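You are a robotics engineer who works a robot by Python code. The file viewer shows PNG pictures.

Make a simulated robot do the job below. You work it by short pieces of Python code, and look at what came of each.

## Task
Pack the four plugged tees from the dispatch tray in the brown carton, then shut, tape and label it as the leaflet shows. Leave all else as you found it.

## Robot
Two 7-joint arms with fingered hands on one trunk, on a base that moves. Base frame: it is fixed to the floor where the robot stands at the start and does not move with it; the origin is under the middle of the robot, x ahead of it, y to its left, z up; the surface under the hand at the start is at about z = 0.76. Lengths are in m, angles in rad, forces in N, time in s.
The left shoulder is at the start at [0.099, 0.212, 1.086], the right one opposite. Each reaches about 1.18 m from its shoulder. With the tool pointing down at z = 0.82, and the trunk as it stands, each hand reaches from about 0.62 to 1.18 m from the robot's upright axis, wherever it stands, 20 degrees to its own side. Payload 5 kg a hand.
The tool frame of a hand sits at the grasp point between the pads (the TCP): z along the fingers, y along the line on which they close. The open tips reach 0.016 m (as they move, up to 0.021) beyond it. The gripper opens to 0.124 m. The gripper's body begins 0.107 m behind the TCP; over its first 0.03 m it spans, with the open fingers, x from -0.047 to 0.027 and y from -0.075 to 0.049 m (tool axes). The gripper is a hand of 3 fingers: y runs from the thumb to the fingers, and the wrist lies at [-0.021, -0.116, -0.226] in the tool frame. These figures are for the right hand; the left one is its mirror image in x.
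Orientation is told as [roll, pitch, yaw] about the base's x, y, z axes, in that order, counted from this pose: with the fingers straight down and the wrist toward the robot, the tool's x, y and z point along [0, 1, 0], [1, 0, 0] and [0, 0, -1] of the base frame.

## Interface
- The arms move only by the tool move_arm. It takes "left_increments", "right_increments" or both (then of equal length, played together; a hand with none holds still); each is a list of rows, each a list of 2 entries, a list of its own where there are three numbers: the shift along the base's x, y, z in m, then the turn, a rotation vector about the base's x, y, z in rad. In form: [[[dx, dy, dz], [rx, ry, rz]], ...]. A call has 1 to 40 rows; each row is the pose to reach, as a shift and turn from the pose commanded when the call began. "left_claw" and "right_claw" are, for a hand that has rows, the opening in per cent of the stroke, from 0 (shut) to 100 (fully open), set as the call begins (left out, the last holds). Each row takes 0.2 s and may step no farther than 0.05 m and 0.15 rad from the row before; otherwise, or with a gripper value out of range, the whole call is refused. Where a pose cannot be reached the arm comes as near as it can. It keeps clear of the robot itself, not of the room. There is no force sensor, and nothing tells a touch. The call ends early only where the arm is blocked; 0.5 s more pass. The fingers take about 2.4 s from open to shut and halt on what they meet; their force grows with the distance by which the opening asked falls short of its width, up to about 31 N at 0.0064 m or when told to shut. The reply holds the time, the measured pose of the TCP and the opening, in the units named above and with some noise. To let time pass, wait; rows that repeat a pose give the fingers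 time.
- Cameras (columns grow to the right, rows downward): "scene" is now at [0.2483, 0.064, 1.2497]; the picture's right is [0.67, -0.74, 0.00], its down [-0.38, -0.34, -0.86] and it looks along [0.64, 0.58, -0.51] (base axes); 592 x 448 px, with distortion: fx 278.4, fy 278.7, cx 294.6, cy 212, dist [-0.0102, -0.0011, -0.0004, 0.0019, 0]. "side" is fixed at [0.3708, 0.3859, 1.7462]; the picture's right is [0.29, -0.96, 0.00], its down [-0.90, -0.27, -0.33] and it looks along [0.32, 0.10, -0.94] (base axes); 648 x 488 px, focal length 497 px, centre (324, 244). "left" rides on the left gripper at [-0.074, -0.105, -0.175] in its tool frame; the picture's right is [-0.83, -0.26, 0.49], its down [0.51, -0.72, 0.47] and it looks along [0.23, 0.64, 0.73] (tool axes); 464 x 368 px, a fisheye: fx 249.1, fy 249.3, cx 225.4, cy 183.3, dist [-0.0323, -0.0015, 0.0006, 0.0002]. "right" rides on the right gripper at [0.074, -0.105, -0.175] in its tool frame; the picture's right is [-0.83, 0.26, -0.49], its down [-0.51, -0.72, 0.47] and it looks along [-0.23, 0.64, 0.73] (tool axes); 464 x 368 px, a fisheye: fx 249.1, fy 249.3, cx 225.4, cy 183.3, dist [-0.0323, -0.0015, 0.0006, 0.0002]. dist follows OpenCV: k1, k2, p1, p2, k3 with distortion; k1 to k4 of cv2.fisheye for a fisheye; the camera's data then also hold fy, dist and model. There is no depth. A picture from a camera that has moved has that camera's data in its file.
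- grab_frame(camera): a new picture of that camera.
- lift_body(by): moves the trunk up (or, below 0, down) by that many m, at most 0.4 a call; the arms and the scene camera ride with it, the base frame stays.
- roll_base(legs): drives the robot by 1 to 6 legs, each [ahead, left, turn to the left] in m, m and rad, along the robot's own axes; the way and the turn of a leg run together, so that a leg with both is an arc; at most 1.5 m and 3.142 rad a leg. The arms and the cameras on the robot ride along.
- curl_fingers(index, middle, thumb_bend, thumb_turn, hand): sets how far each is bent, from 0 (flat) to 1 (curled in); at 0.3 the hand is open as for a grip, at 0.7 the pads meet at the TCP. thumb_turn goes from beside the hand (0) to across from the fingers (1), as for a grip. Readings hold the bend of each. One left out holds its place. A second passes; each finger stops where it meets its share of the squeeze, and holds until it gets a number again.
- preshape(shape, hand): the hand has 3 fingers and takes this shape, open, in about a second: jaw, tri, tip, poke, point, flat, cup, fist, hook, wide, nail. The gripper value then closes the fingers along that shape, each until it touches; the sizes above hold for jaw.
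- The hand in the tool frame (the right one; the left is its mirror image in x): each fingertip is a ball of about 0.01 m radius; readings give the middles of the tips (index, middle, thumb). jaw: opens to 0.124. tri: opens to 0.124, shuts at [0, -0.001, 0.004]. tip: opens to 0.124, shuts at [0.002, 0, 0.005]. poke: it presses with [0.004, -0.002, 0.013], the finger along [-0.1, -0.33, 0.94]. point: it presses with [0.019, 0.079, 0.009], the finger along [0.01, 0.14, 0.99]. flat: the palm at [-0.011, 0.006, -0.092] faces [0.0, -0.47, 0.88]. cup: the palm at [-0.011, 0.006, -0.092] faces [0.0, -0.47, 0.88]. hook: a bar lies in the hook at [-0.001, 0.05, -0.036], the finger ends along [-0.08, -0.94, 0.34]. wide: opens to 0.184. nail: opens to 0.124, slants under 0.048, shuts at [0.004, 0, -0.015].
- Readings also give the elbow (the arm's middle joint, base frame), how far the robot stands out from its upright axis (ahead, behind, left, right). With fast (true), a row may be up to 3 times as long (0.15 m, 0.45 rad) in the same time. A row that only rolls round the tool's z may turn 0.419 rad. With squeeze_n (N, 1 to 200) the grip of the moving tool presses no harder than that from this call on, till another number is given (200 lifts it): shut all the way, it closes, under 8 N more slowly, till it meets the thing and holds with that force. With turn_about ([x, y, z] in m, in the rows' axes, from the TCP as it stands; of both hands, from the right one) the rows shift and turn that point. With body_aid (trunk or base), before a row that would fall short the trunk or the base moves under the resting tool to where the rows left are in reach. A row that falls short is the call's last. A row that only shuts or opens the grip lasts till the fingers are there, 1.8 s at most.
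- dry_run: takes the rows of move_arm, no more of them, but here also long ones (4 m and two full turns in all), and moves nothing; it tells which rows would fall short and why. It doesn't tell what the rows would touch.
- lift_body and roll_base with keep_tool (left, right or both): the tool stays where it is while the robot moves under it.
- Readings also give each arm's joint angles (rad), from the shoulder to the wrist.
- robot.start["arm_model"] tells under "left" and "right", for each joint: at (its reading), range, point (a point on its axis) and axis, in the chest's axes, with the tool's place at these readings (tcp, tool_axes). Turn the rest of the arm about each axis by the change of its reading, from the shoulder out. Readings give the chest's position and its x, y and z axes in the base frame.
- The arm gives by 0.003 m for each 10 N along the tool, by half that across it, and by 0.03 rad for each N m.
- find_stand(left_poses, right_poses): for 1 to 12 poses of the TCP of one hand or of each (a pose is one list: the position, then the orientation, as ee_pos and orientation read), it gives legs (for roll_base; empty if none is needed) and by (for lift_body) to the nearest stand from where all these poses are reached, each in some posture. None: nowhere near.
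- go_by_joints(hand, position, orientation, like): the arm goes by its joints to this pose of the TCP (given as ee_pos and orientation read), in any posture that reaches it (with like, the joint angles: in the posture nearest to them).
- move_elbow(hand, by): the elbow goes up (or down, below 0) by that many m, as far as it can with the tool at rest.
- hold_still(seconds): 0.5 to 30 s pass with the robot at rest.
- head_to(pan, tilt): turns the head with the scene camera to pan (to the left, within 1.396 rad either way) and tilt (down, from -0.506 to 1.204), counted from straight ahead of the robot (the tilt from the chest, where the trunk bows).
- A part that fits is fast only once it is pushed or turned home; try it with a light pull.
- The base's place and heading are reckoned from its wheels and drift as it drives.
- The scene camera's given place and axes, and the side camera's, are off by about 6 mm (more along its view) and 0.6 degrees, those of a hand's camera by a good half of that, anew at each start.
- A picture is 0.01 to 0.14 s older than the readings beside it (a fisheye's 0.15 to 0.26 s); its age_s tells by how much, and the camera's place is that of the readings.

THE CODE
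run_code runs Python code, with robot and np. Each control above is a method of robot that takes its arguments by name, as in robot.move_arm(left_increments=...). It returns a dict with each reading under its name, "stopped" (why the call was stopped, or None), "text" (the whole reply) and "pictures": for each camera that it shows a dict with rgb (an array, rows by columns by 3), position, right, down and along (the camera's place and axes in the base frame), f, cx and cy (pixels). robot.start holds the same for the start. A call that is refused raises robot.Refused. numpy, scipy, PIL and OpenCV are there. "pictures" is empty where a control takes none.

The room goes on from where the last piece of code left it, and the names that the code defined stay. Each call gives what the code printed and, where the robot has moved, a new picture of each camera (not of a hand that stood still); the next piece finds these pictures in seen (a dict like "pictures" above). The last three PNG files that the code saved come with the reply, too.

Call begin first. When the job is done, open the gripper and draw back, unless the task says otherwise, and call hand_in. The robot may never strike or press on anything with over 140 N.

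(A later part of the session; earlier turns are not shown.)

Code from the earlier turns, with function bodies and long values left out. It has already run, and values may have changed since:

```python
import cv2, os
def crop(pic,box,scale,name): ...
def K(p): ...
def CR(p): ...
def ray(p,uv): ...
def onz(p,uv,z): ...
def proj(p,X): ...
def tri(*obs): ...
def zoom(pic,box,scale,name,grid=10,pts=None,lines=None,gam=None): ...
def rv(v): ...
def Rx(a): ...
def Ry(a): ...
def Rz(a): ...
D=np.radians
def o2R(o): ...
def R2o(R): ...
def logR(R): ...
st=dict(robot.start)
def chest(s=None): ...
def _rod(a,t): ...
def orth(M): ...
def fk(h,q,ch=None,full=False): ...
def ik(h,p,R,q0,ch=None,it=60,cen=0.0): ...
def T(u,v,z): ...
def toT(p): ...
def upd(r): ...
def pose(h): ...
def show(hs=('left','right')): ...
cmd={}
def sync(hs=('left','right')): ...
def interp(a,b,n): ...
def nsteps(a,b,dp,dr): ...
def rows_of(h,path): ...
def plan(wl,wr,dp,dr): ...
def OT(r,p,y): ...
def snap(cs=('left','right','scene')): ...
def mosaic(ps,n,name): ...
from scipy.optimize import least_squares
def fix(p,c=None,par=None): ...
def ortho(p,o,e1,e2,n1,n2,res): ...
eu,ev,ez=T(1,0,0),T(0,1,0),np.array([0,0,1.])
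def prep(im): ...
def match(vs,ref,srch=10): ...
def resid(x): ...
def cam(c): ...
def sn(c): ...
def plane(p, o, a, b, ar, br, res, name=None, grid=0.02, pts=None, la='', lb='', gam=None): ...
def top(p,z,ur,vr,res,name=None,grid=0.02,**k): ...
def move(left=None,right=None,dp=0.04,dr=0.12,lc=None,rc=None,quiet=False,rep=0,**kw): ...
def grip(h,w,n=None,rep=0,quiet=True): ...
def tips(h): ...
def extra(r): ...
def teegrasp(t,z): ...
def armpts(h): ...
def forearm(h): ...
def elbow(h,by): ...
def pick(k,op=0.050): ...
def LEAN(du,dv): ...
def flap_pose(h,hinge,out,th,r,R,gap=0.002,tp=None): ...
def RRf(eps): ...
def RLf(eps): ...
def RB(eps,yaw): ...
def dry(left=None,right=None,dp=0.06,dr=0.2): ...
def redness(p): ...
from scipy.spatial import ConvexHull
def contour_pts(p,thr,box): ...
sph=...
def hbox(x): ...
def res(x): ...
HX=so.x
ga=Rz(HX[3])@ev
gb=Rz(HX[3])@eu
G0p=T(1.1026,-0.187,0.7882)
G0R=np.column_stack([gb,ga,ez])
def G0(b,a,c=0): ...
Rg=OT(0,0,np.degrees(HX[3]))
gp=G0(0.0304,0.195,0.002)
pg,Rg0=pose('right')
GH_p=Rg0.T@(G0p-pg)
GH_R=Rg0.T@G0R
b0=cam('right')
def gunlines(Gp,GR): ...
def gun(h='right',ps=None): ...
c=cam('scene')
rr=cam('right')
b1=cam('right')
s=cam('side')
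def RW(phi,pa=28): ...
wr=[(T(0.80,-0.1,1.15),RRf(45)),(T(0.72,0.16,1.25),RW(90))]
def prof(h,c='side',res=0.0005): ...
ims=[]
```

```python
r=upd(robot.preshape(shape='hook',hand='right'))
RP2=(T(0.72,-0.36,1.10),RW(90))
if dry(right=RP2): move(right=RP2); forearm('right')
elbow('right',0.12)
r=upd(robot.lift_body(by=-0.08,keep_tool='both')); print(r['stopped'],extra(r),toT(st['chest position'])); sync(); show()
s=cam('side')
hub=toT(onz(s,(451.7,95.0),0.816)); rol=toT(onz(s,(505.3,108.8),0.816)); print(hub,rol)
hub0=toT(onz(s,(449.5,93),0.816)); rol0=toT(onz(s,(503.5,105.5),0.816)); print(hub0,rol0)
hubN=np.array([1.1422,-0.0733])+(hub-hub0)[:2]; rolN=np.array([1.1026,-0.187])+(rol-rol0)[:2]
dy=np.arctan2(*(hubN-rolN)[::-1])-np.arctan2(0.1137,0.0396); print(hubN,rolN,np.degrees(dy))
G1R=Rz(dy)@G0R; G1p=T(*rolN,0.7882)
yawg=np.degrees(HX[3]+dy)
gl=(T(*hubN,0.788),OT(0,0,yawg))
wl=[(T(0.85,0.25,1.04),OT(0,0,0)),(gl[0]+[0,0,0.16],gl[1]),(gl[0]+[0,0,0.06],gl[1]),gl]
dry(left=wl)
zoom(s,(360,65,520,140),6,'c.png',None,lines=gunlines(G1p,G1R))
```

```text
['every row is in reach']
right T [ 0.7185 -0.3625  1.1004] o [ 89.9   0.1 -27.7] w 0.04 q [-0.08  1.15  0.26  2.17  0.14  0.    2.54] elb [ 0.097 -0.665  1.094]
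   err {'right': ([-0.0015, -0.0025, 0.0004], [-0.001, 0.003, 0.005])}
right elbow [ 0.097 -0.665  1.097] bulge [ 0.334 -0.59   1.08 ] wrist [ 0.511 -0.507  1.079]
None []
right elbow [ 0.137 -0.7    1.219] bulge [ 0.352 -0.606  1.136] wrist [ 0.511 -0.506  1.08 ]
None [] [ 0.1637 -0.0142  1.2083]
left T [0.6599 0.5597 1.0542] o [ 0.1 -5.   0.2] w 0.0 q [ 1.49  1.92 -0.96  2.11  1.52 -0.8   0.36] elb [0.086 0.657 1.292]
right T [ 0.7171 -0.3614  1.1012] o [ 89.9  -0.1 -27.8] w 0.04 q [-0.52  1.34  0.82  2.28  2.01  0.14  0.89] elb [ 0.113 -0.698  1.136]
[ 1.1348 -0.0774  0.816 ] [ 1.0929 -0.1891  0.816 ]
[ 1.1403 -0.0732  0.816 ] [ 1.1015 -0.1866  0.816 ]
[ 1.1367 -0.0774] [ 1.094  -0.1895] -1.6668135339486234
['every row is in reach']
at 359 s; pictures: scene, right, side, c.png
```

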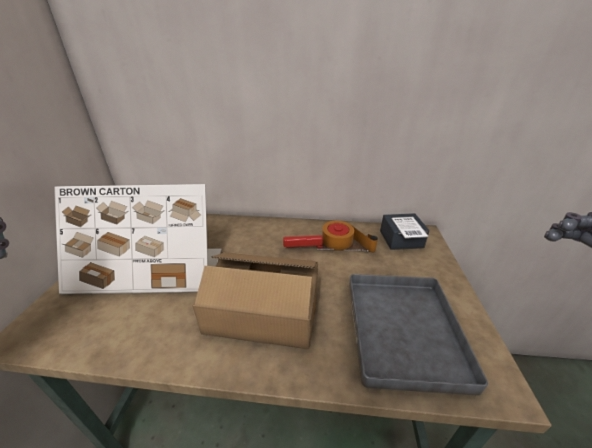

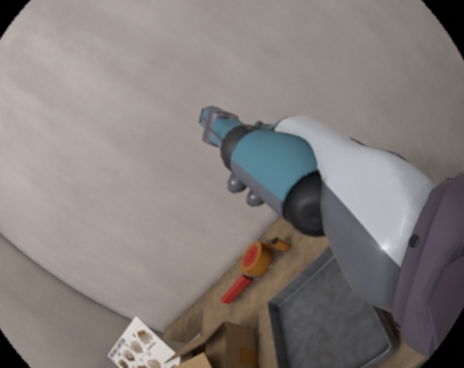

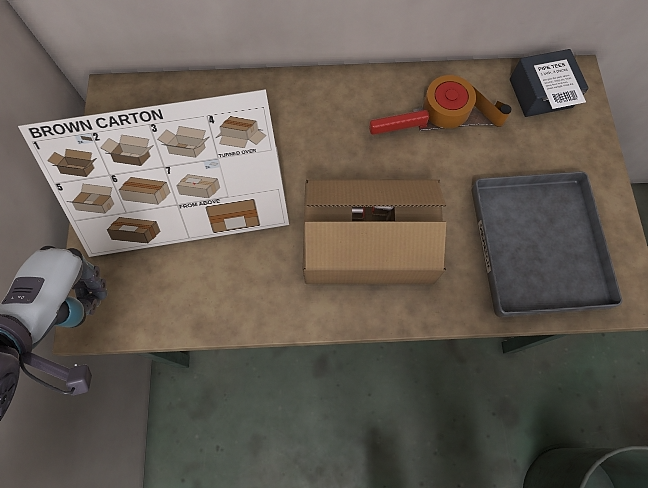

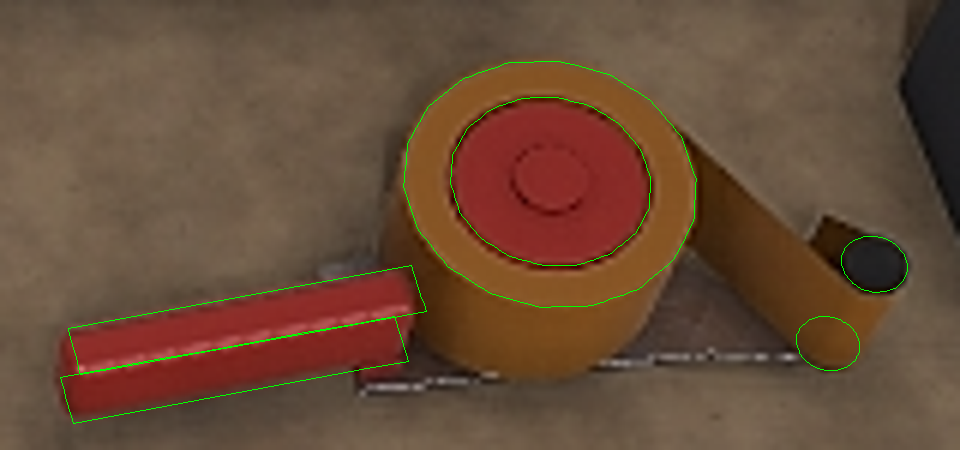

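```python
move(left=wl[:2],lc=100,dp=0.035); forearm('left')
move(left=wl[2],dp=0.02); forearm('left')
l=cam('left')
zoom(l,(120,120,380,368),4,'a.png',None,lines=gunlines(G1p,G1R))
```

```text
left T [ 1.1373 -0.0785  0.9488] o [ 0.3 -0.1  8.4] w 0.1173 q [ 1.89  0.02 -1.08  0.77  0.6  -1.29  0.84] elb [0.657 0.166 1.115]
   err {'left': ([0.0005, -0.001, 0.0008], [0.005, -0.0, -0.003])}
left elbow [0.655 0.169 1.116] bulge [0.868 0.042 1.14 ] wrist [ 1.019 -0.076  1.173]
left T [ 1.136  -0.0755  0.846 ] o [ 0.3 -0.2  8.4] w 0.1173 q [ 1.8   0.01 -1.12  0.72  0.56 -1.17  0.87] elb [0.645 0.165 1.072]
   err {'left': ([-0.0008, 0.002, -0.002], [0.005, -0.002, -0.003])}
left elbow [0.644 0.164 1.069] bulge [0.861 0.042 1.063] wrist [ 1.018 -0.074  1.072]
at 367 s; pictures: scene, left, side, a.png
```

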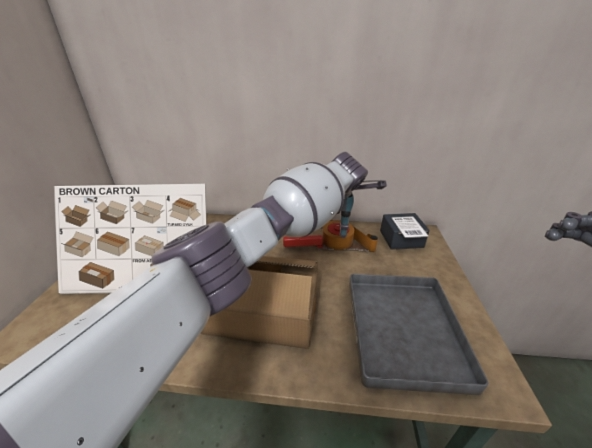

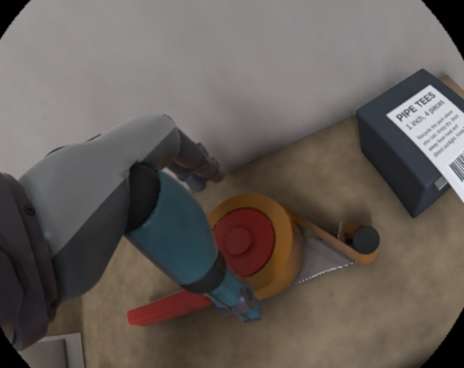

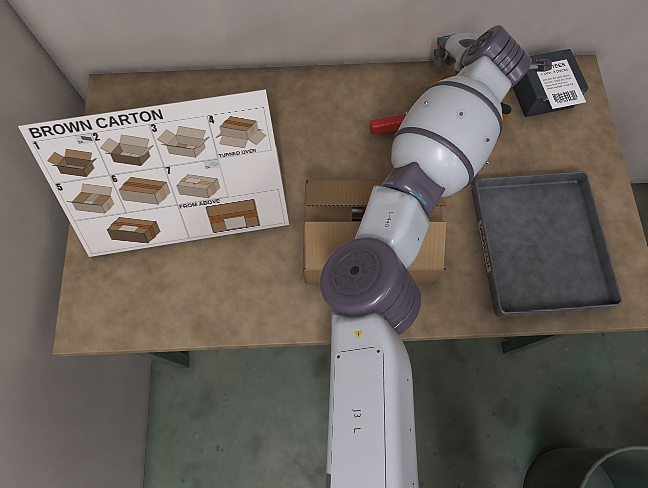

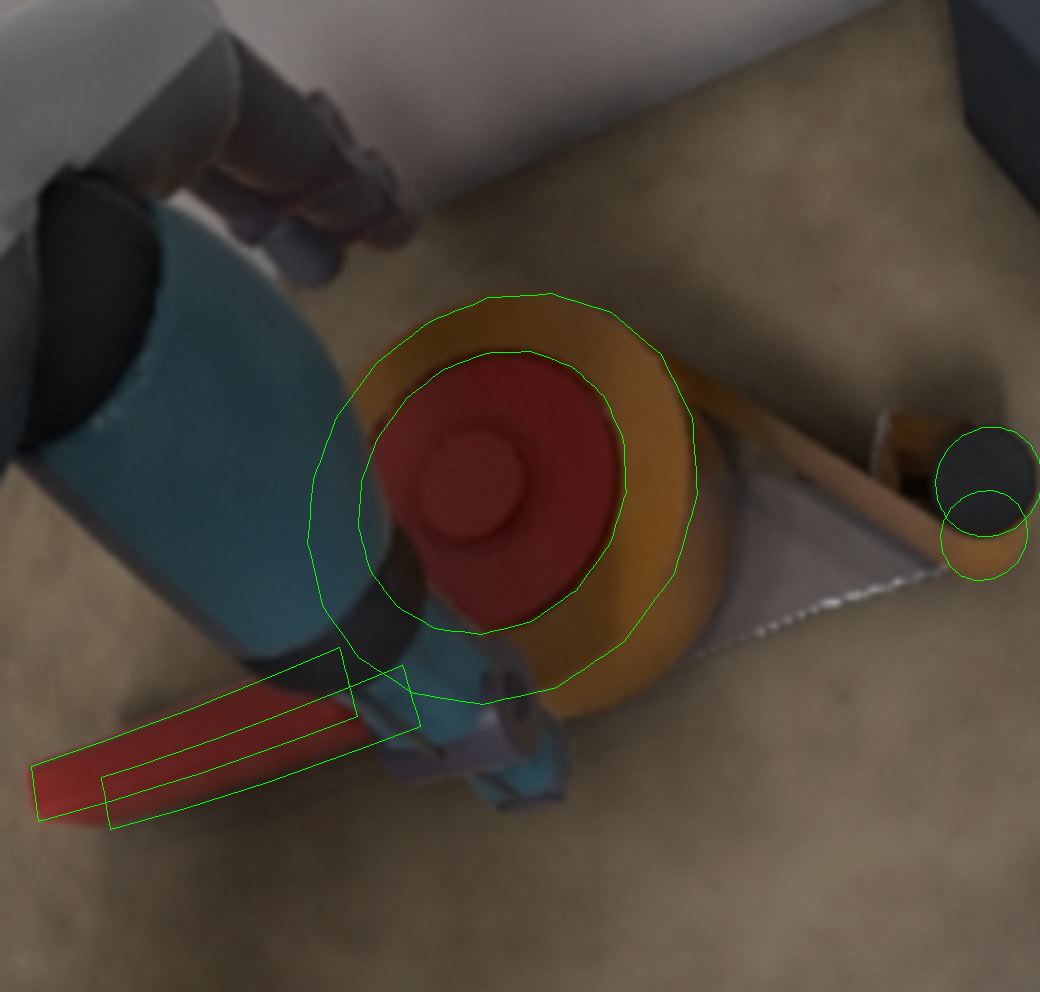

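```python
elbow('left',0.06)
grip('left',0.124,rep=2)
if st['left_grip_width']<0.121:
    r=upd(robot.preshape(shape='jaw',hand='left')); print(st['left_grip_width'],st['left_fingertips'])
move(left=(gl[0]+[0,0,0.003],gl[1]),dp=0.01,rep=2); forearm('left')
grip('left',0,rep=3)
pg,Rg0=pose('left'); GH_p=Rg0.T@(G1p-pg); GH_R=Rg0.T@G1R
b0=cam('left')
move(left=(gl[0]+[0,0,0.04],gl[1]),dp=0.006,rep=3)
print(st['left_grip_width'])
b1=cam('left')
mosaic([zoom(b0,(150,130,420,340),2.5,None,None,lines=gunlines(G1p,G1R)),zoom(b1,(150,130,420,340),2.5,None,None,lines=gunlines(*gun('left')))],2,'b.png')
```

```text
None []
left elbow [0.659 0.178 1.124] bulge [0.869 0.049 1.093] wrist [ 1.019 -0.074  1.071]
left width 0.1173 bend [0.31, 0.3, 0.34, 0.97] tips [[-0.0089, 0.0686, 0.0055], [0.0149, 0.0724, 0.0057], [0.0004, -0.0735, 0.0021]]
0.1173 [[-0.0089, 0.0686, 0.0055], [0.0149, 0.0724, 0.0057], [0.0004, -0.0735, 0.0021]]
left T [ 1.1346 -0.075   0.7914] o [ 0.2 -0.2  8.4] w 0.124 q [ 1.9   0.01 -1.6   0.64  0.92 -0.98  1.02] elb [0.655 0.161 1.1  ]
   err {'left': ([-0.0022, 0.0025, 0.0004], [0.003, -0.003, -0.003])}
left elbow [0.652 0.163 1.098] bulge [0.866 0.044 1.05 ] wrist [ 1.019 -0.073  1.015]
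left width 0.1158 bend [0.31, 0.39, 0.3, 0.97] tips [[-0.0087, 0.07, 0.0037], [0.0165, 0.0576, 0.0042], [-0.0002, -0.0734, 0.002]]
left T [ 1.1356 -0.0779  0.8252] o [ 0.2 -0.2  8.4] w 0.1087 q [ 1.93  0.04 -1.57  0.7   0.92 -1.03  1.02] elb [0.656 0.175 1.117]
   err {'left': ([-0.0012, -0.0004, -0.0028], [0.003, -0.003, -0.003])}
0.1087
at 378 s; pictures: scene, left, side, b.png
```

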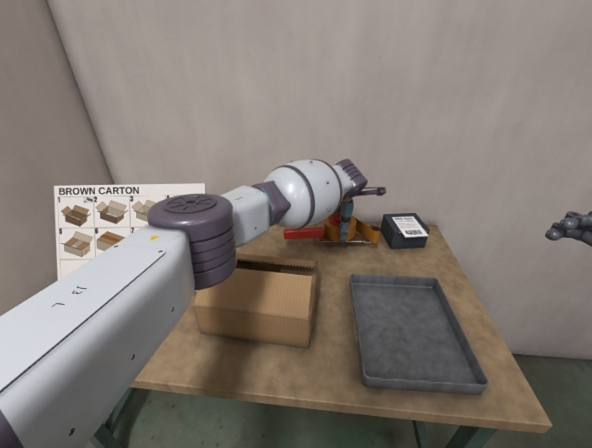

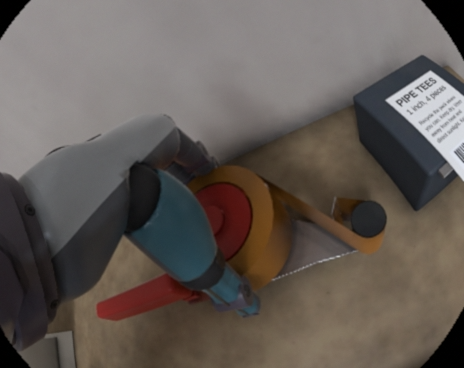

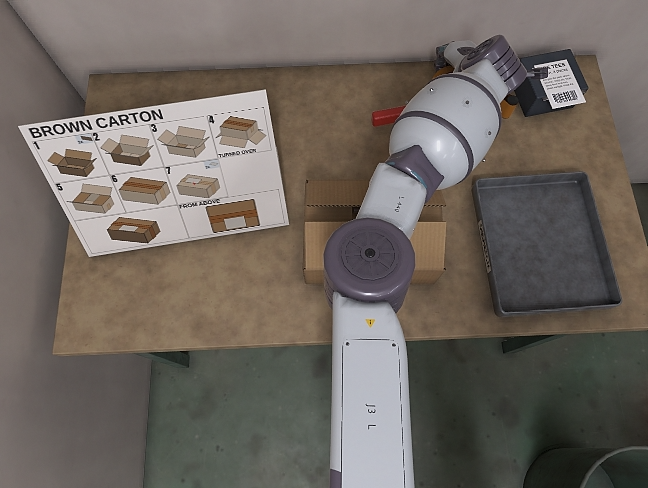

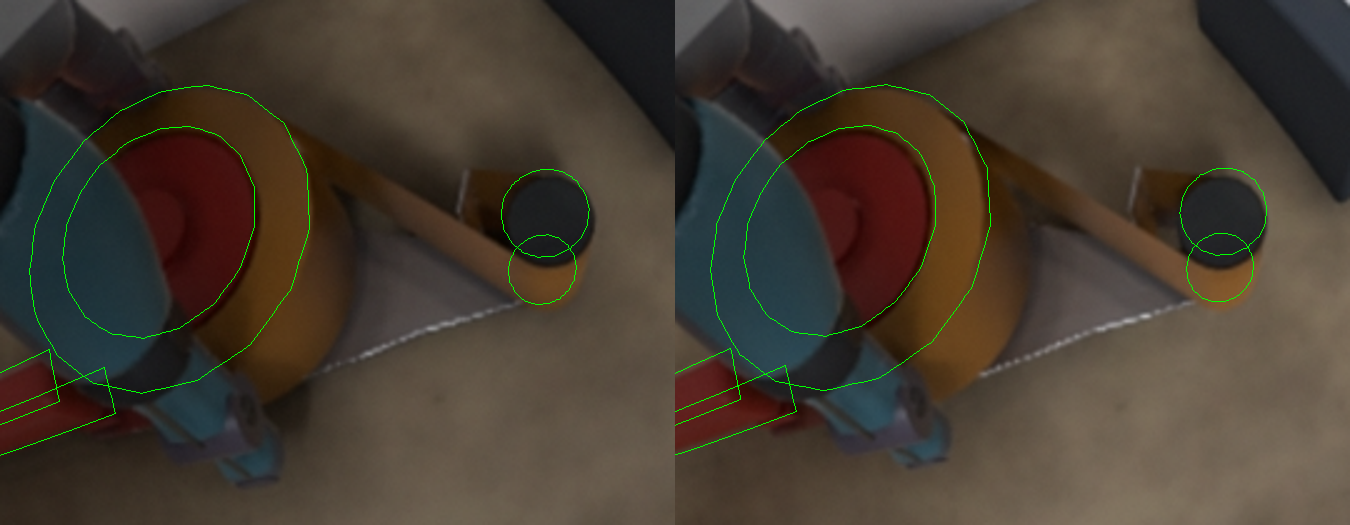

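```python
print(st['left_fingertips'],st['left_bend'])
move(left=(gl[0]+[0,0,0.10],gl[1]),dp=0.012,rep=2)
print(st['left_fingertips'],st['left_bend'])
b2=cam('left')
mosaic([zoom(b1,(150,130,420,340),2.5,None,None),zoom(b2,(150,130,420,340),2.5,None,None,lines=gunlines(*gun('left')))],2,'b.png')
def RLh(phi):  # left hand on the roll, gun in working posture
    b=-np.sin(D(phi))*ev+np.cos(D(phi))*ez
    return np.column_stack([np.cross(b,eu),b,eu])
wl=[(T(1.10,-0.06,1.0),gl[1]),(T(0.98,0.02,1.08),OT(0,-35,0)),(T(0.86,0.05,1.12),RLh(45)),(T(0.80,0.08,1.13),RLh(70))]
dry(left=wl)
```

```text
[[-0.0076, 0.0639, 0.0059], [0.0152, 0.0574, 0.0057], [0.0017, -0.0667, 0.0043]] [0.34, 0.39, 0.33, 0.98]
left T [ 1.1346 -0.0761  0.8874] o [ 0.2 -0.2  8.4] w 0.1103 q [ 1.99  0.06 -1.55  0.77  0.95 -1.11  1.01] elb [0.659 0.188 1.148]
   err {'left': ([-0.0022, 0.0013, -0.0006], [0.003, -0.003, -0.003])}
[[-0.0086, 0.0666, 0.0055], [0.0154, 0.0564, 0.006], [0.0015, -0.0692, 0.0027]] [0.32, 0.4, 0.33, 0.98]
['every row is in reach']
at 379 s; pictures: scene, left, side, b.png
```

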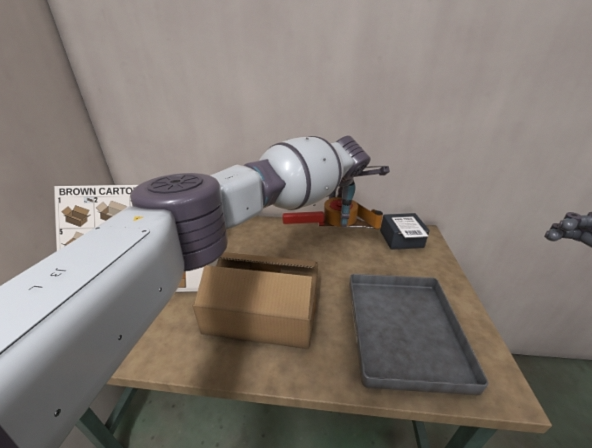

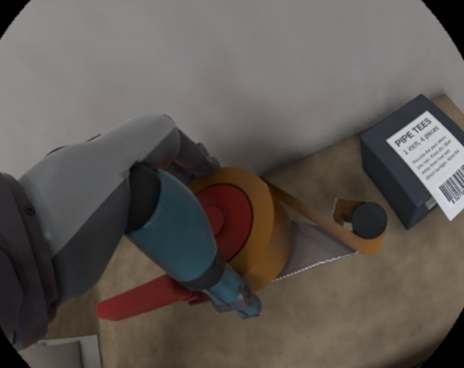

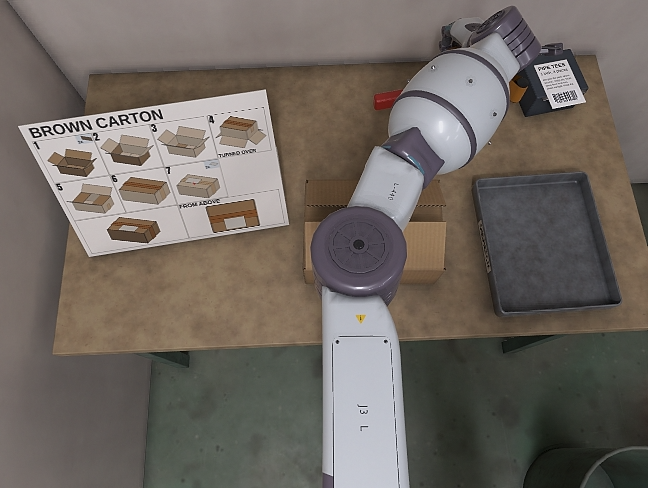

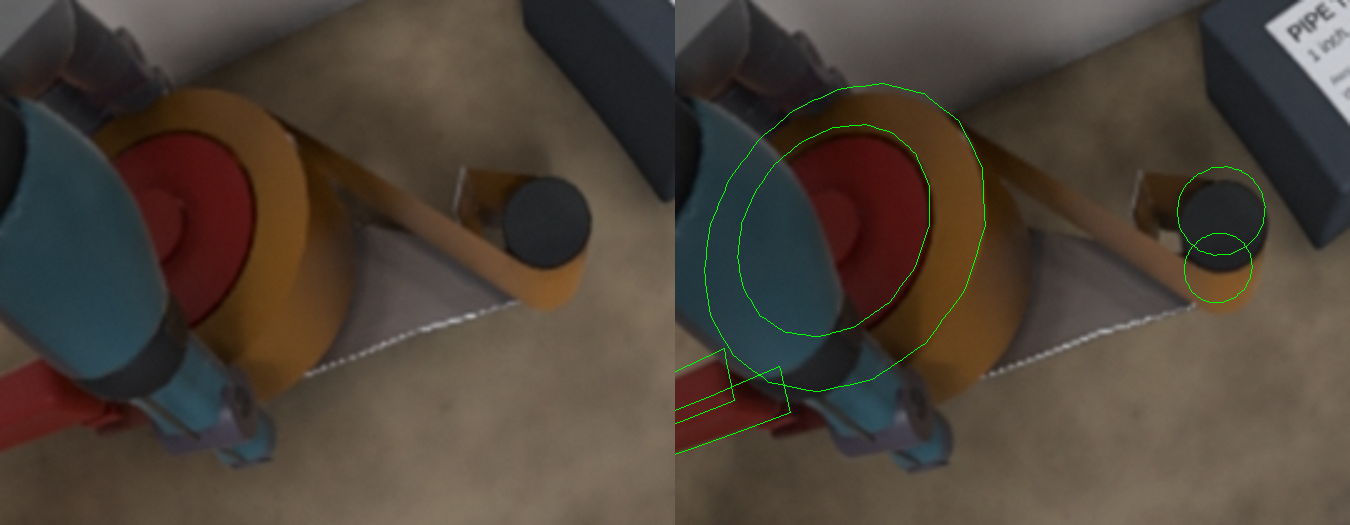

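```python
for i in range(4):
    move(left=cmd['left'],rep=3,quiet=True)
    print(st['time_s'],st['left_grip_width'],st['left_fingertips'],st['left_bend'])
b3=cam('left'); rr=cam('right')
mosaic([zoom(b2,(150,130,420,340),2.5,None,None),zoom(b3,(150,130,420,340),2.5,None,None,lines=gunlines(*gun('left')))],2,'b.png')
```

```text
380.2 0.1088 [[-0.0086, 0.0666, 0.0055], [0.0154, 0.0564, 0.006], [0.0003, -0.0675, 0.0024]] [0.32, 0.4, 0.34, 0.98]
381.1 0.108 [[-0.0078, 0.0644, 0.0058], [0.016, 0.0565, 0.0062], [0.0003, -0.0675, 0.0024]] [0.33, 0.4, 0.34, 0.98]
382.2 0.1092 [[-0.0074, 0.0678, 0.0042], [0.016, 0.0565, 0.0062], [0.0003, -0.0675, 0.0024]] [0.32, 0.4, 0.34, 0.98]
383.0 0.1092 [[-0.0074, 0.0678, 0.0042], [0.016, 0.0565, 0.0062], [0.0004, -0.0677, 0.0028]] [0.32, 0.4, 0.34, 0.98]
at 383 s; pictures: scene, side, b.png
```

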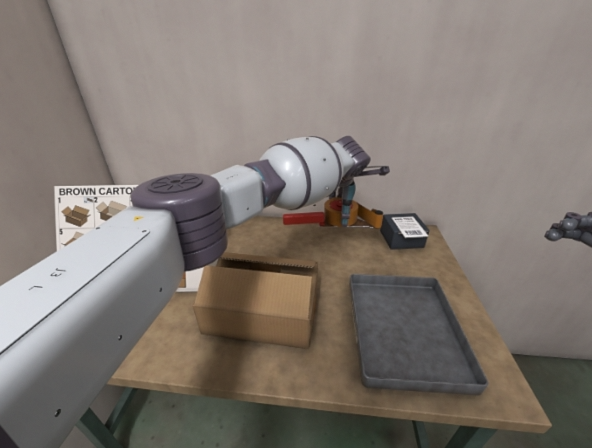

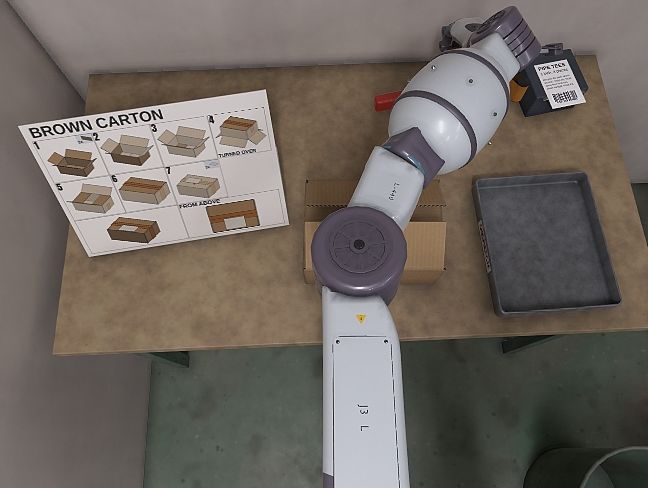

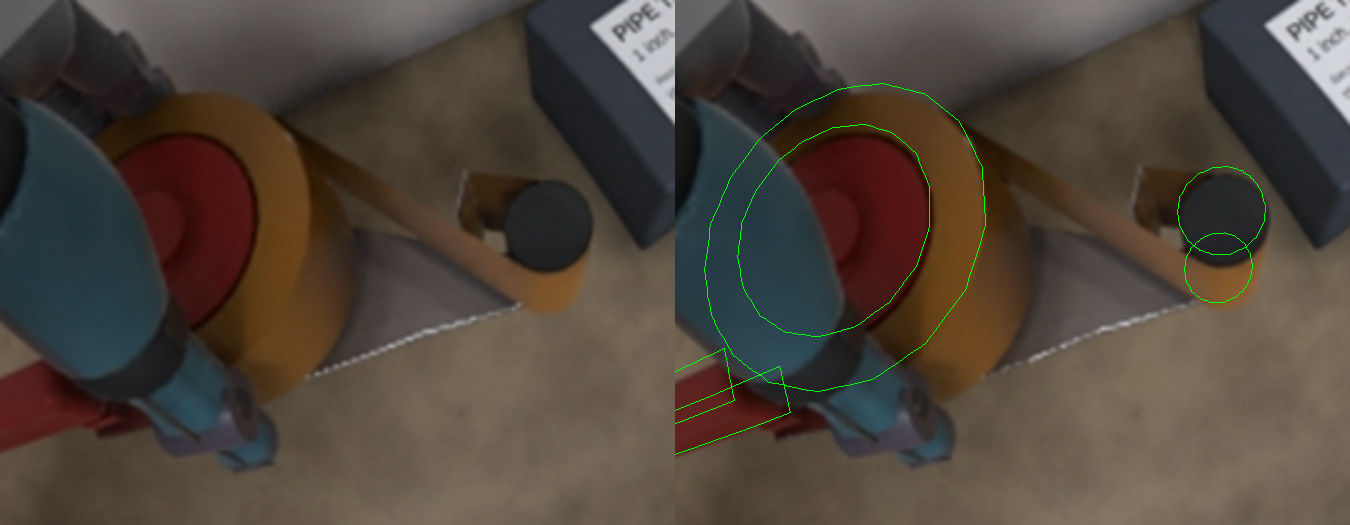

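```python
move(left=wl[:2],dp=0.02,dr=0.06); forearm('left'); print(st['left_grip_width'],st['left_fingertips'])
b3=cam('left')
zoom(b3,(80,130,420,340),2.5,'b.png',None,lines=gunlines(*gun('left')))
```

```text
left T [0.979  0.0216 1.0776] o [ -0.2 -35.2   0.2] w 0.1087 q [ 2.13  0.65 -1.62  1.91  0.33 -1.27  1.51] elb [0.589 0.456 1.21 ]
   err {'left': ([-0.001, 0.0016, -0.0024], [-0.002, -0.004, 0.002])}
left elbow [0.588 0.453 1.21 ] bulge [0.696 0.229 1.203] wrist [0.755 0.043 1.197]
0.1087 [[-0.0076, 0.0658, 0.0061], [0.016, 0.0565, 0.0062], [-0.0002, -0.0675, 0.0032]]
at 387 s; pictures: scene, left, side, b.png
```

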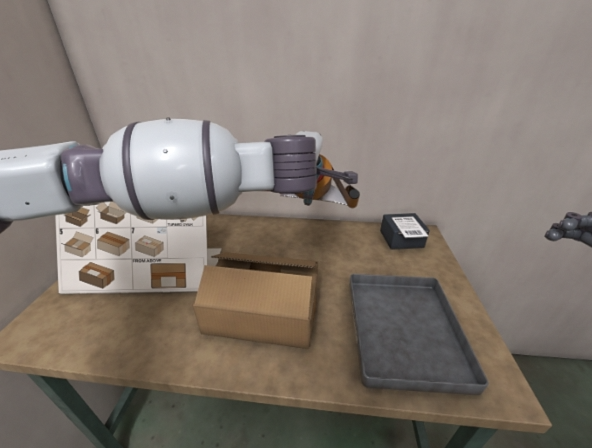

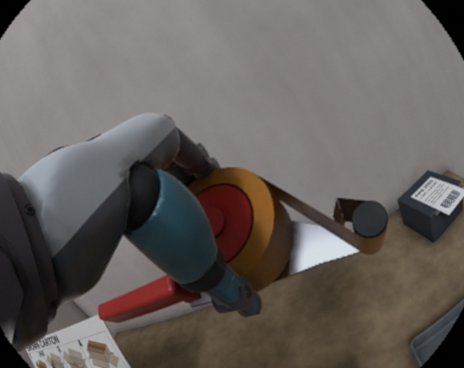

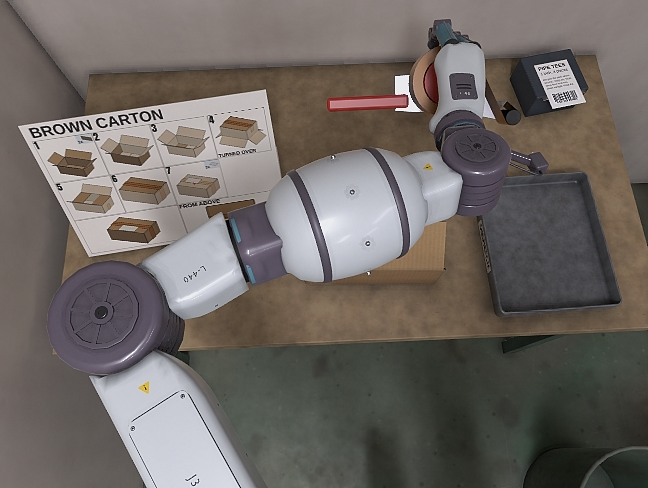

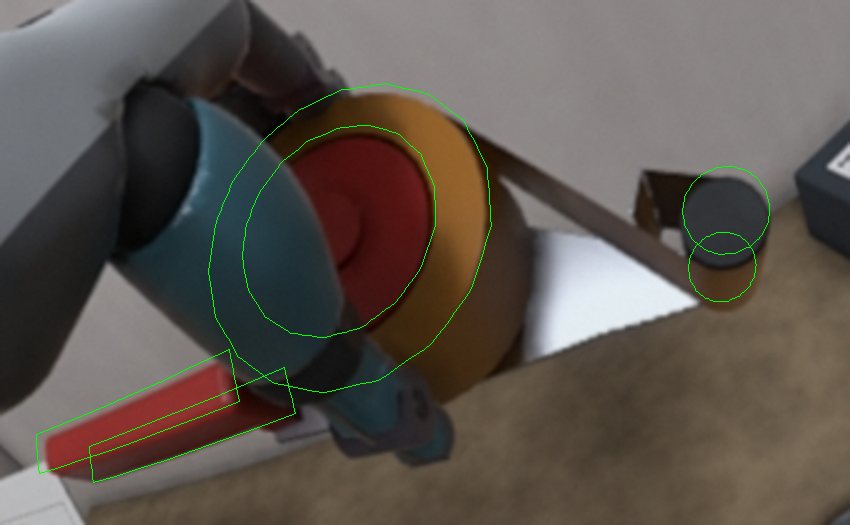

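```python
wl=[(T(0.90,0.02,1.11),RLh(45)),(T(0.86,0.02,1.12),RLh(80))]
if dry(left=wl):
    move(left=wl[0],dp=0.02,dr=0.06); forearm('left'); print(st['left_grip_width'],st['left_fingertips'])
    move(left=wl[1],dp=0.02,dr=0.06); forearm('left'); print(st['left_grip_width'],st['left_fingertips'])
b3=cam('left'); c=cam('scene')
zoom(b3,(80,130,420,340),2.5,'b.png',None,lines=gunlines(*gun('left')))
zoom(c,(220,60,400,260),5,'a.png',None,lines=gunlines(*gun('left')))
```

```text
['every row is in reach']
left T [0.8998 0.0209 1.1079] o [ 90.1 -44.9 -90.2] w 0.1089 q [ 2.16  0.79 -2.    2.1  -0.9  -1.14  1.36] elb [0.544 0.515 1.196]
   err {'left': ([-0.0002, 0.0009, -0.0021], [0.001, -0.001, -0.002])}
left elbow [0.546 0.512 1.199] bulge [0.632 0.297 1.108] wrist [0.674 0.118 1.041]
0.1089 [[-0.0076, 0.0658, 0.0061], [0.015, 0.0547, 0.0055], [-0.0003, -0.0676, 0.0032]]
left T [0.8582 0.0203 1.1199] o [ 89.8  -9.8 -89.9] w 0.1088 q [ 2.42  0.84 -2.16  2.26 -0.56 -0.87  0.78] elb [0.517 0.528 1.294]
   err {'left': ([-0.0018, 0.0003, -0.0001], [0.004, 0.004, 0.001])}
left elbow [0.514 0.529 1.295] bulge [0.595 0.315 1.198] wrist [0.631 0.138 1.122]
0.1088 [[-0.0076, 0.0658, 0.0061], [0.0151, 0.055, 0.007], [-0.0003, -0.0676, 0.0032]]
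at 394 s; pictures: scene, left, side, b.png, a.png
```

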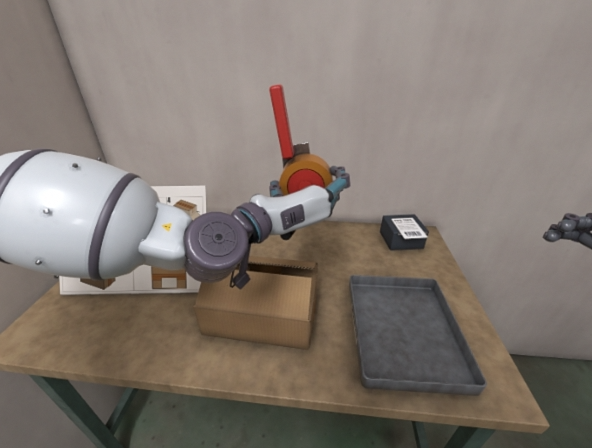

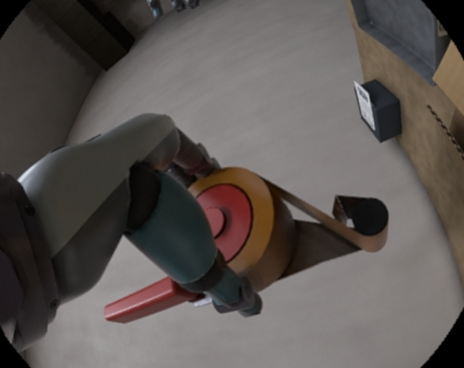

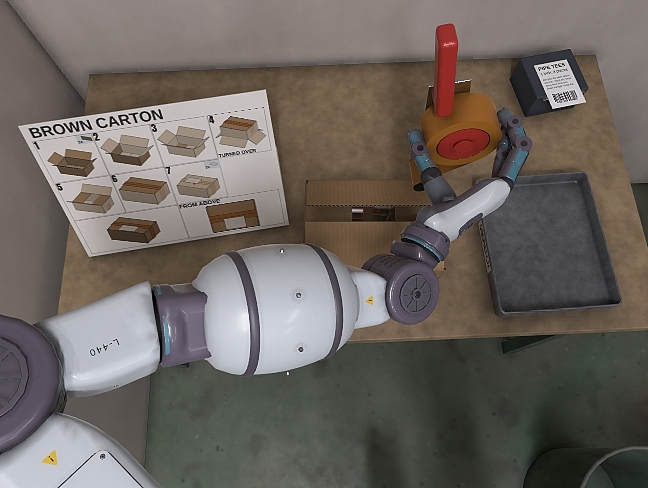

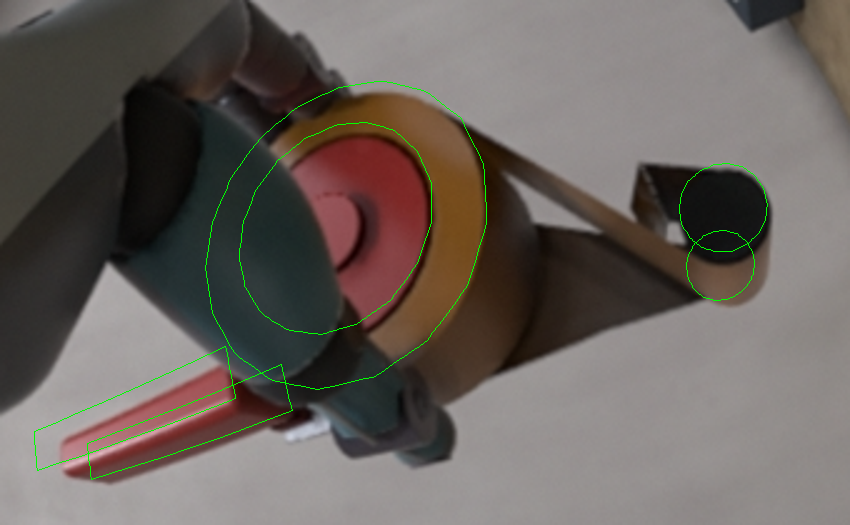

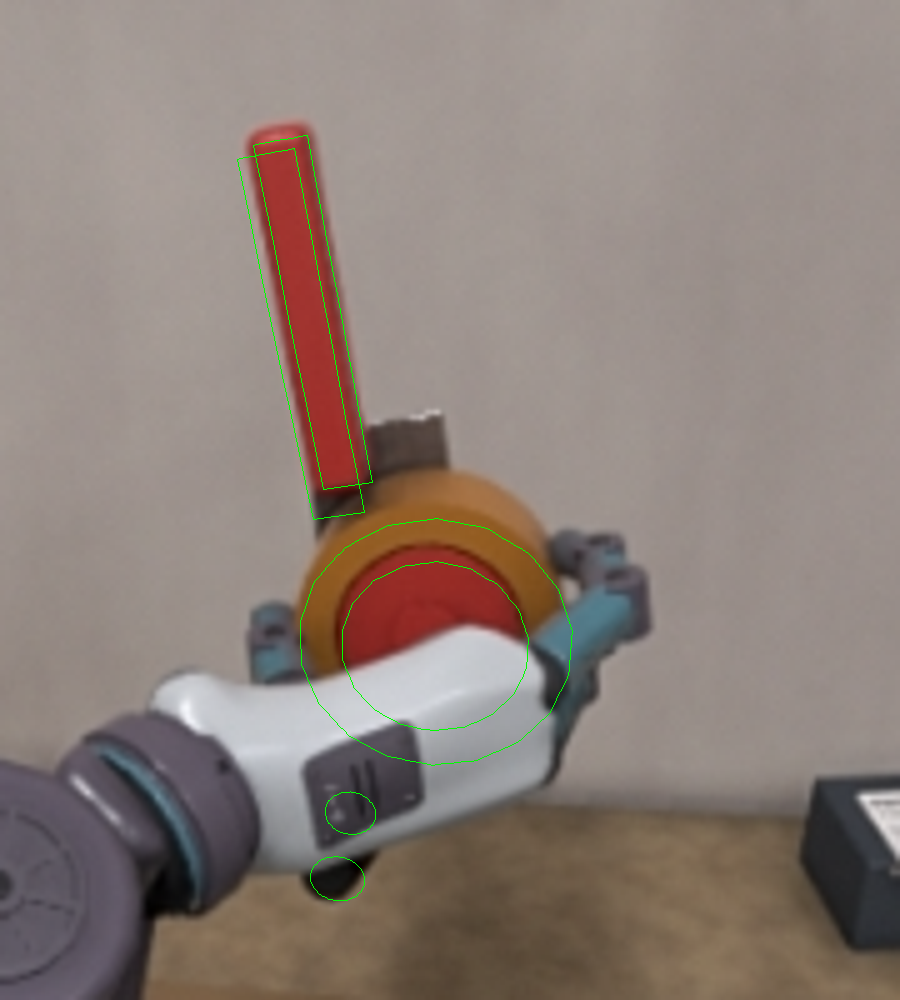

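```python
HPT=np.vstack([np.array([0.0304+sb*0.006,0.2264+sa*0.0615,sc*0.0125])+0.004*sph for sa in(-1,1) for sb in(-1,1) for sc in(-1,1)])
tt=np.linspace(0,2*np.pi,40,endpoint=False)
HUB=np.c_[0.0593+0.0365*np.cos(tt),0.1046+0.0365*np.sin(tt),0.026+0*tt]
def red_contours(p,Gp,GR,thr=1.9,marg=14):
    q=proj(p,np.vstack([HPT,HUB])@GR.T+Gp); H,Wd=p['rgb'].shape[:2]
    box=np.clip(np.r_[np.floor(q.min(0))-marg,np.ceil(q.max(0))+marg],0,[Wd,H,Wd,H]).astype(int)
    if box[2]-box[0]<5 or box[3]-box[1]<5: return np.zeros((0,2))
    a=p['rgb'][box[1]:box[3],box[0]:box[2]].astype(np.float32)+3
    a=cv2.resize(a,None,fx=4,fy=4,interpolation=cv2.INTER_CUBIC)
    m=(a[...,0]/a[...,1]>thr)&(a[...,2]/a[...,1]>0.68)
    cs,_=cv2.findContours(m.astype(np.uint8),cv2.RETR_EXTERNAL,cv2.CHAIN_APPROX_NONE)
    cs=[c[::4,0,:] for c in cs if cv2.contourArea(c)>500]
    return (np.vstack(cs)+0.5)/4-0.5+box[:2] if cs else np.zeros((0,2))
def fitgun(pics,Gp,GR,clicks=(),wpos=0.02,wrot=0.15):
    dat=[(p,red_contours(p,Gp,GR)) for p in pics]; dat=[d for d in dat if len(d[1])]
    c0=np.array([0.04,0.15,0])
    def P_(x):
        R=GR@rv(x[3:]); return Gp+GR@(c0+x[:3])-R@c0,R
    def res(x):
        p_,R=P_(x); out=[x[:3]/wpos,x[3:]/wrot]
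        for p,c in dat:
            ds=[]
            for M in(HPT,HUB):
                H=ConvexHull(proj(p,M@R.T+p_)); ds.append((c@H.equations[:,:2].T+H.equations[:,2]).max(1))
            ds=np.array(ds); out.append(ds[np.abs(ds).argmin(0),np.arange(len(c))])
        for p,X,uv in clicks:
            out.append(np.repeat((proj(p,p_+R@np.array(X))-uv),10))
        return np.concatenate(out)
    x=np.zeros(6)
    for fs in(3,1,0.5): so=least_squares(res,x,loss='cauchy',f_scale=fs,x_scale=[.01]*3+[.05]*3); x=so.x
    print('fit',x[:3].round(4),np.degrees(x[3:]).round(1),'med',np.median(np.abs(so.fun)).round(2))
    return P_(x)
def setgun(h,Gp,GR):
    global GH_p,GH_R
    p,R=pose(h); GH_p=R.T@(Gp-p); GH_R=R.T@GR
    print('roller',toT(Gp),'a',toT(GR[:,1]),'c',toT(GR[:,2]))
s=cam('side')
Gp,GR=fitgun([s,c,b3],*gun('left')); setgun('left',Gp,GR)
mosaic([zoom(s,(390,10,560,200),3,None,None,lines=gunlines(Gp,GR)),zoom(c,(220,70,390,260),3,None,None,lines=gunlines(Gp,GR))],2,'a.png')
pa=D(28); dT=np.array([0,np.cos(pa),np.sin(pa)]); nT=np.array([0,-np.sin(pa),np.cos(pa)])
def handle_grasp(Gp,GR,off=0.0,a=0.218,dd=0.0):
    b_,a_,c_=GR.T
    R=np.column_stack([a_,np.cos(pa)*-c_+np.sin(pa)*b_,np.sin(pa)*-c_-np.cos(pa)*b_])
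    hc=Gp+GR@np.array([0.0304,a,0])
    return (hc-R@(np.array([0,0.007,-0.0795])+off*nT+dd*dT),R)
wr=[handle_grasp(Gp,GR,0.20,0.23),handle_grasp(Gp,GR,0.05,0.222)]
if dry(right=wr+[handle_grasp(Gp,GR)]):
    move(right=wr,dp=0.04); forearm('right')
```

```text
fit [ 0.      0.0018 -0.0077] [-3.  -1.5 -0.8] med 1.36
roller [0.8609 0.0613 1.0064] a [0.0616 0.1585 0.9854] c [-0.9978  0.0339  0.0569]
['right hand would fall short: row 7, 8, 9, 10, 11 (row 7: joint 2, 5 at its end (1 is at the shoulder); short by 0.038 m and 0.035 rad; another posture of the arm reaches the last pose; with body_aid the robot looks for a place from which the rows are in reach)']
at 394 s; pictures: scene, side, a.png
```

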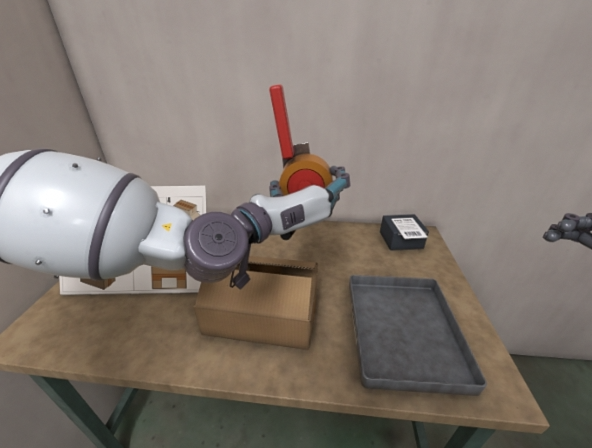

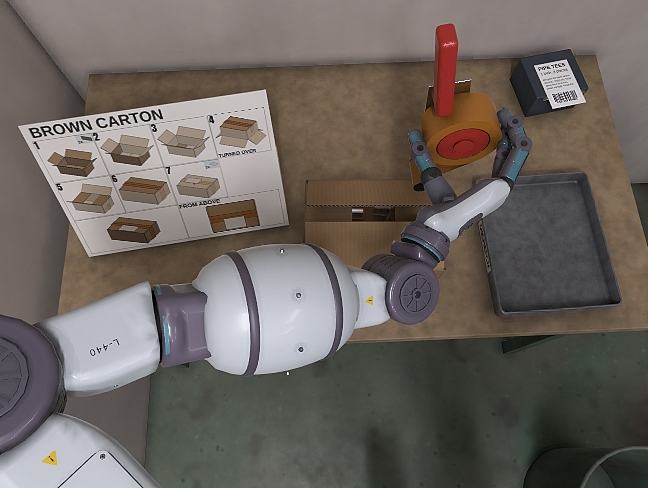

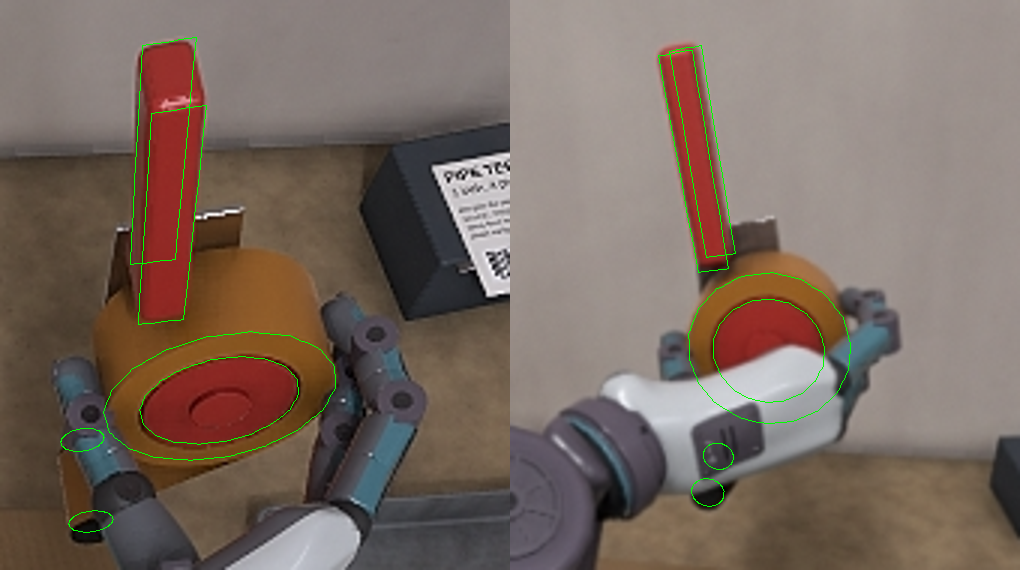

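```python
def gojoints(h,ps,like):
    r=upd(robot.go_by_joints(hand=h,position=ps[0].tolist(),orientation=R2o(ps[1]).tolist(),like=list(map(float,like))))
    print(r['stopped'],extra(r)); sync([h]); show([h]); forearm(h)
tgt=(T(0.84,-0.32,1.20),RW(85))
q,e1_,e2_=ik('right',*handle_grasp(Gp,GR),[1.5,0.6,-1.2,2.0,-0.1,-0.7,2.2]); print(q,e1_,e2_)
q2,e1_,e2_=ik('right',*tgt,q); print(q2,e1_,e2_)
gojoints('right',tgt,q2)
s=cam('side'); c=cam('scene')
Gp,GR=fitgun([s,c],*gun('left')); setgun('left',Gp,GR)
wr=[handle_grasp(Gp,GR,0.15,0.23),handle_grasp(Gp,GR,0.05,0.222)]
if dry(right=wr+[handle_grasp(Gp,GR)]):
    move(right=wr,dp=0.04); forearm('right')
robot.hold_still(seconds=0.5)
s=cam('side'); c=cam('scene'); rr=cam('right')
Gp,GR=fitgun([s,c,rr],*gun('left')); setgun('left',Gp,GR)
mosaic([zoom(s,(390,10,600,220),3,None,None,lines=gunlines(Gp,GR)),zoom(c,(220,60,430,270),3,None,None,lines=gunlines(Gp,GR))],2,'a.png')
```

```text
[ 1.6494  0.3893 -1.0099  1.984   0.145  -1.1436  2.4026] 2.9213298267901083e-05 5.495043950778503e-05
[ 1.2535  1.4205 -0.6925  2.1171  0.5182 -0.2369  2.466 ] 8.911714111642838e-07 5.352063551288492e-06
None []
right T [ 0.84   -0.3199  1.1995] o [ 85.5  -2.2 -27.6] w 0.04 q [ 1.36  1.44 -0.8   2.12  0.49 -0.23  2.51] elb [ 0.253 -0.698  1.159]
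right elbow [ 0.254 -0.698  1.158] bulge [ 0.473 -0.582  1.176] wrist [ 0.63  -0.467  1.192]
fit [ 0.0022 -0.0042 -0.0021] [-2.5 -2.7  0.7] med 0.38
roller [0.8588 0.0565 1.0023] a [0.1031 0.1709 0.9799] c [-0.9919  0.0914  0.0884]
['every row is in reach']
right T [0.9138 0.0834 1.217 ] o [ 78.7  -0.6 -33. ] w 0.04 q [ 1.71  0.49 -1.03  2.03  0.21 -1.18  2.45] elb [ 0.586 -0.427  1.053]
   err {'right': ([0.0017, -0.0015, -0.0013], [0.001, -0.006, -0.005])}
right elbow [ 0.588 -0.43   1.051] bulge [ 0.663 -0.215  1.153] wrist [ 0.694 -0.042  1.238]
fit [-0.0035  0.0011  0.0026] [ 0.5  7.4 -0.8] med 0.8
roller [0.8523 0.0624 1.003 ] a [0.0937 0.1547 0.9835] c [-0.9942 -0.0375  0.1006]
at 404 s; pictures: scene, right, side, a.png
```

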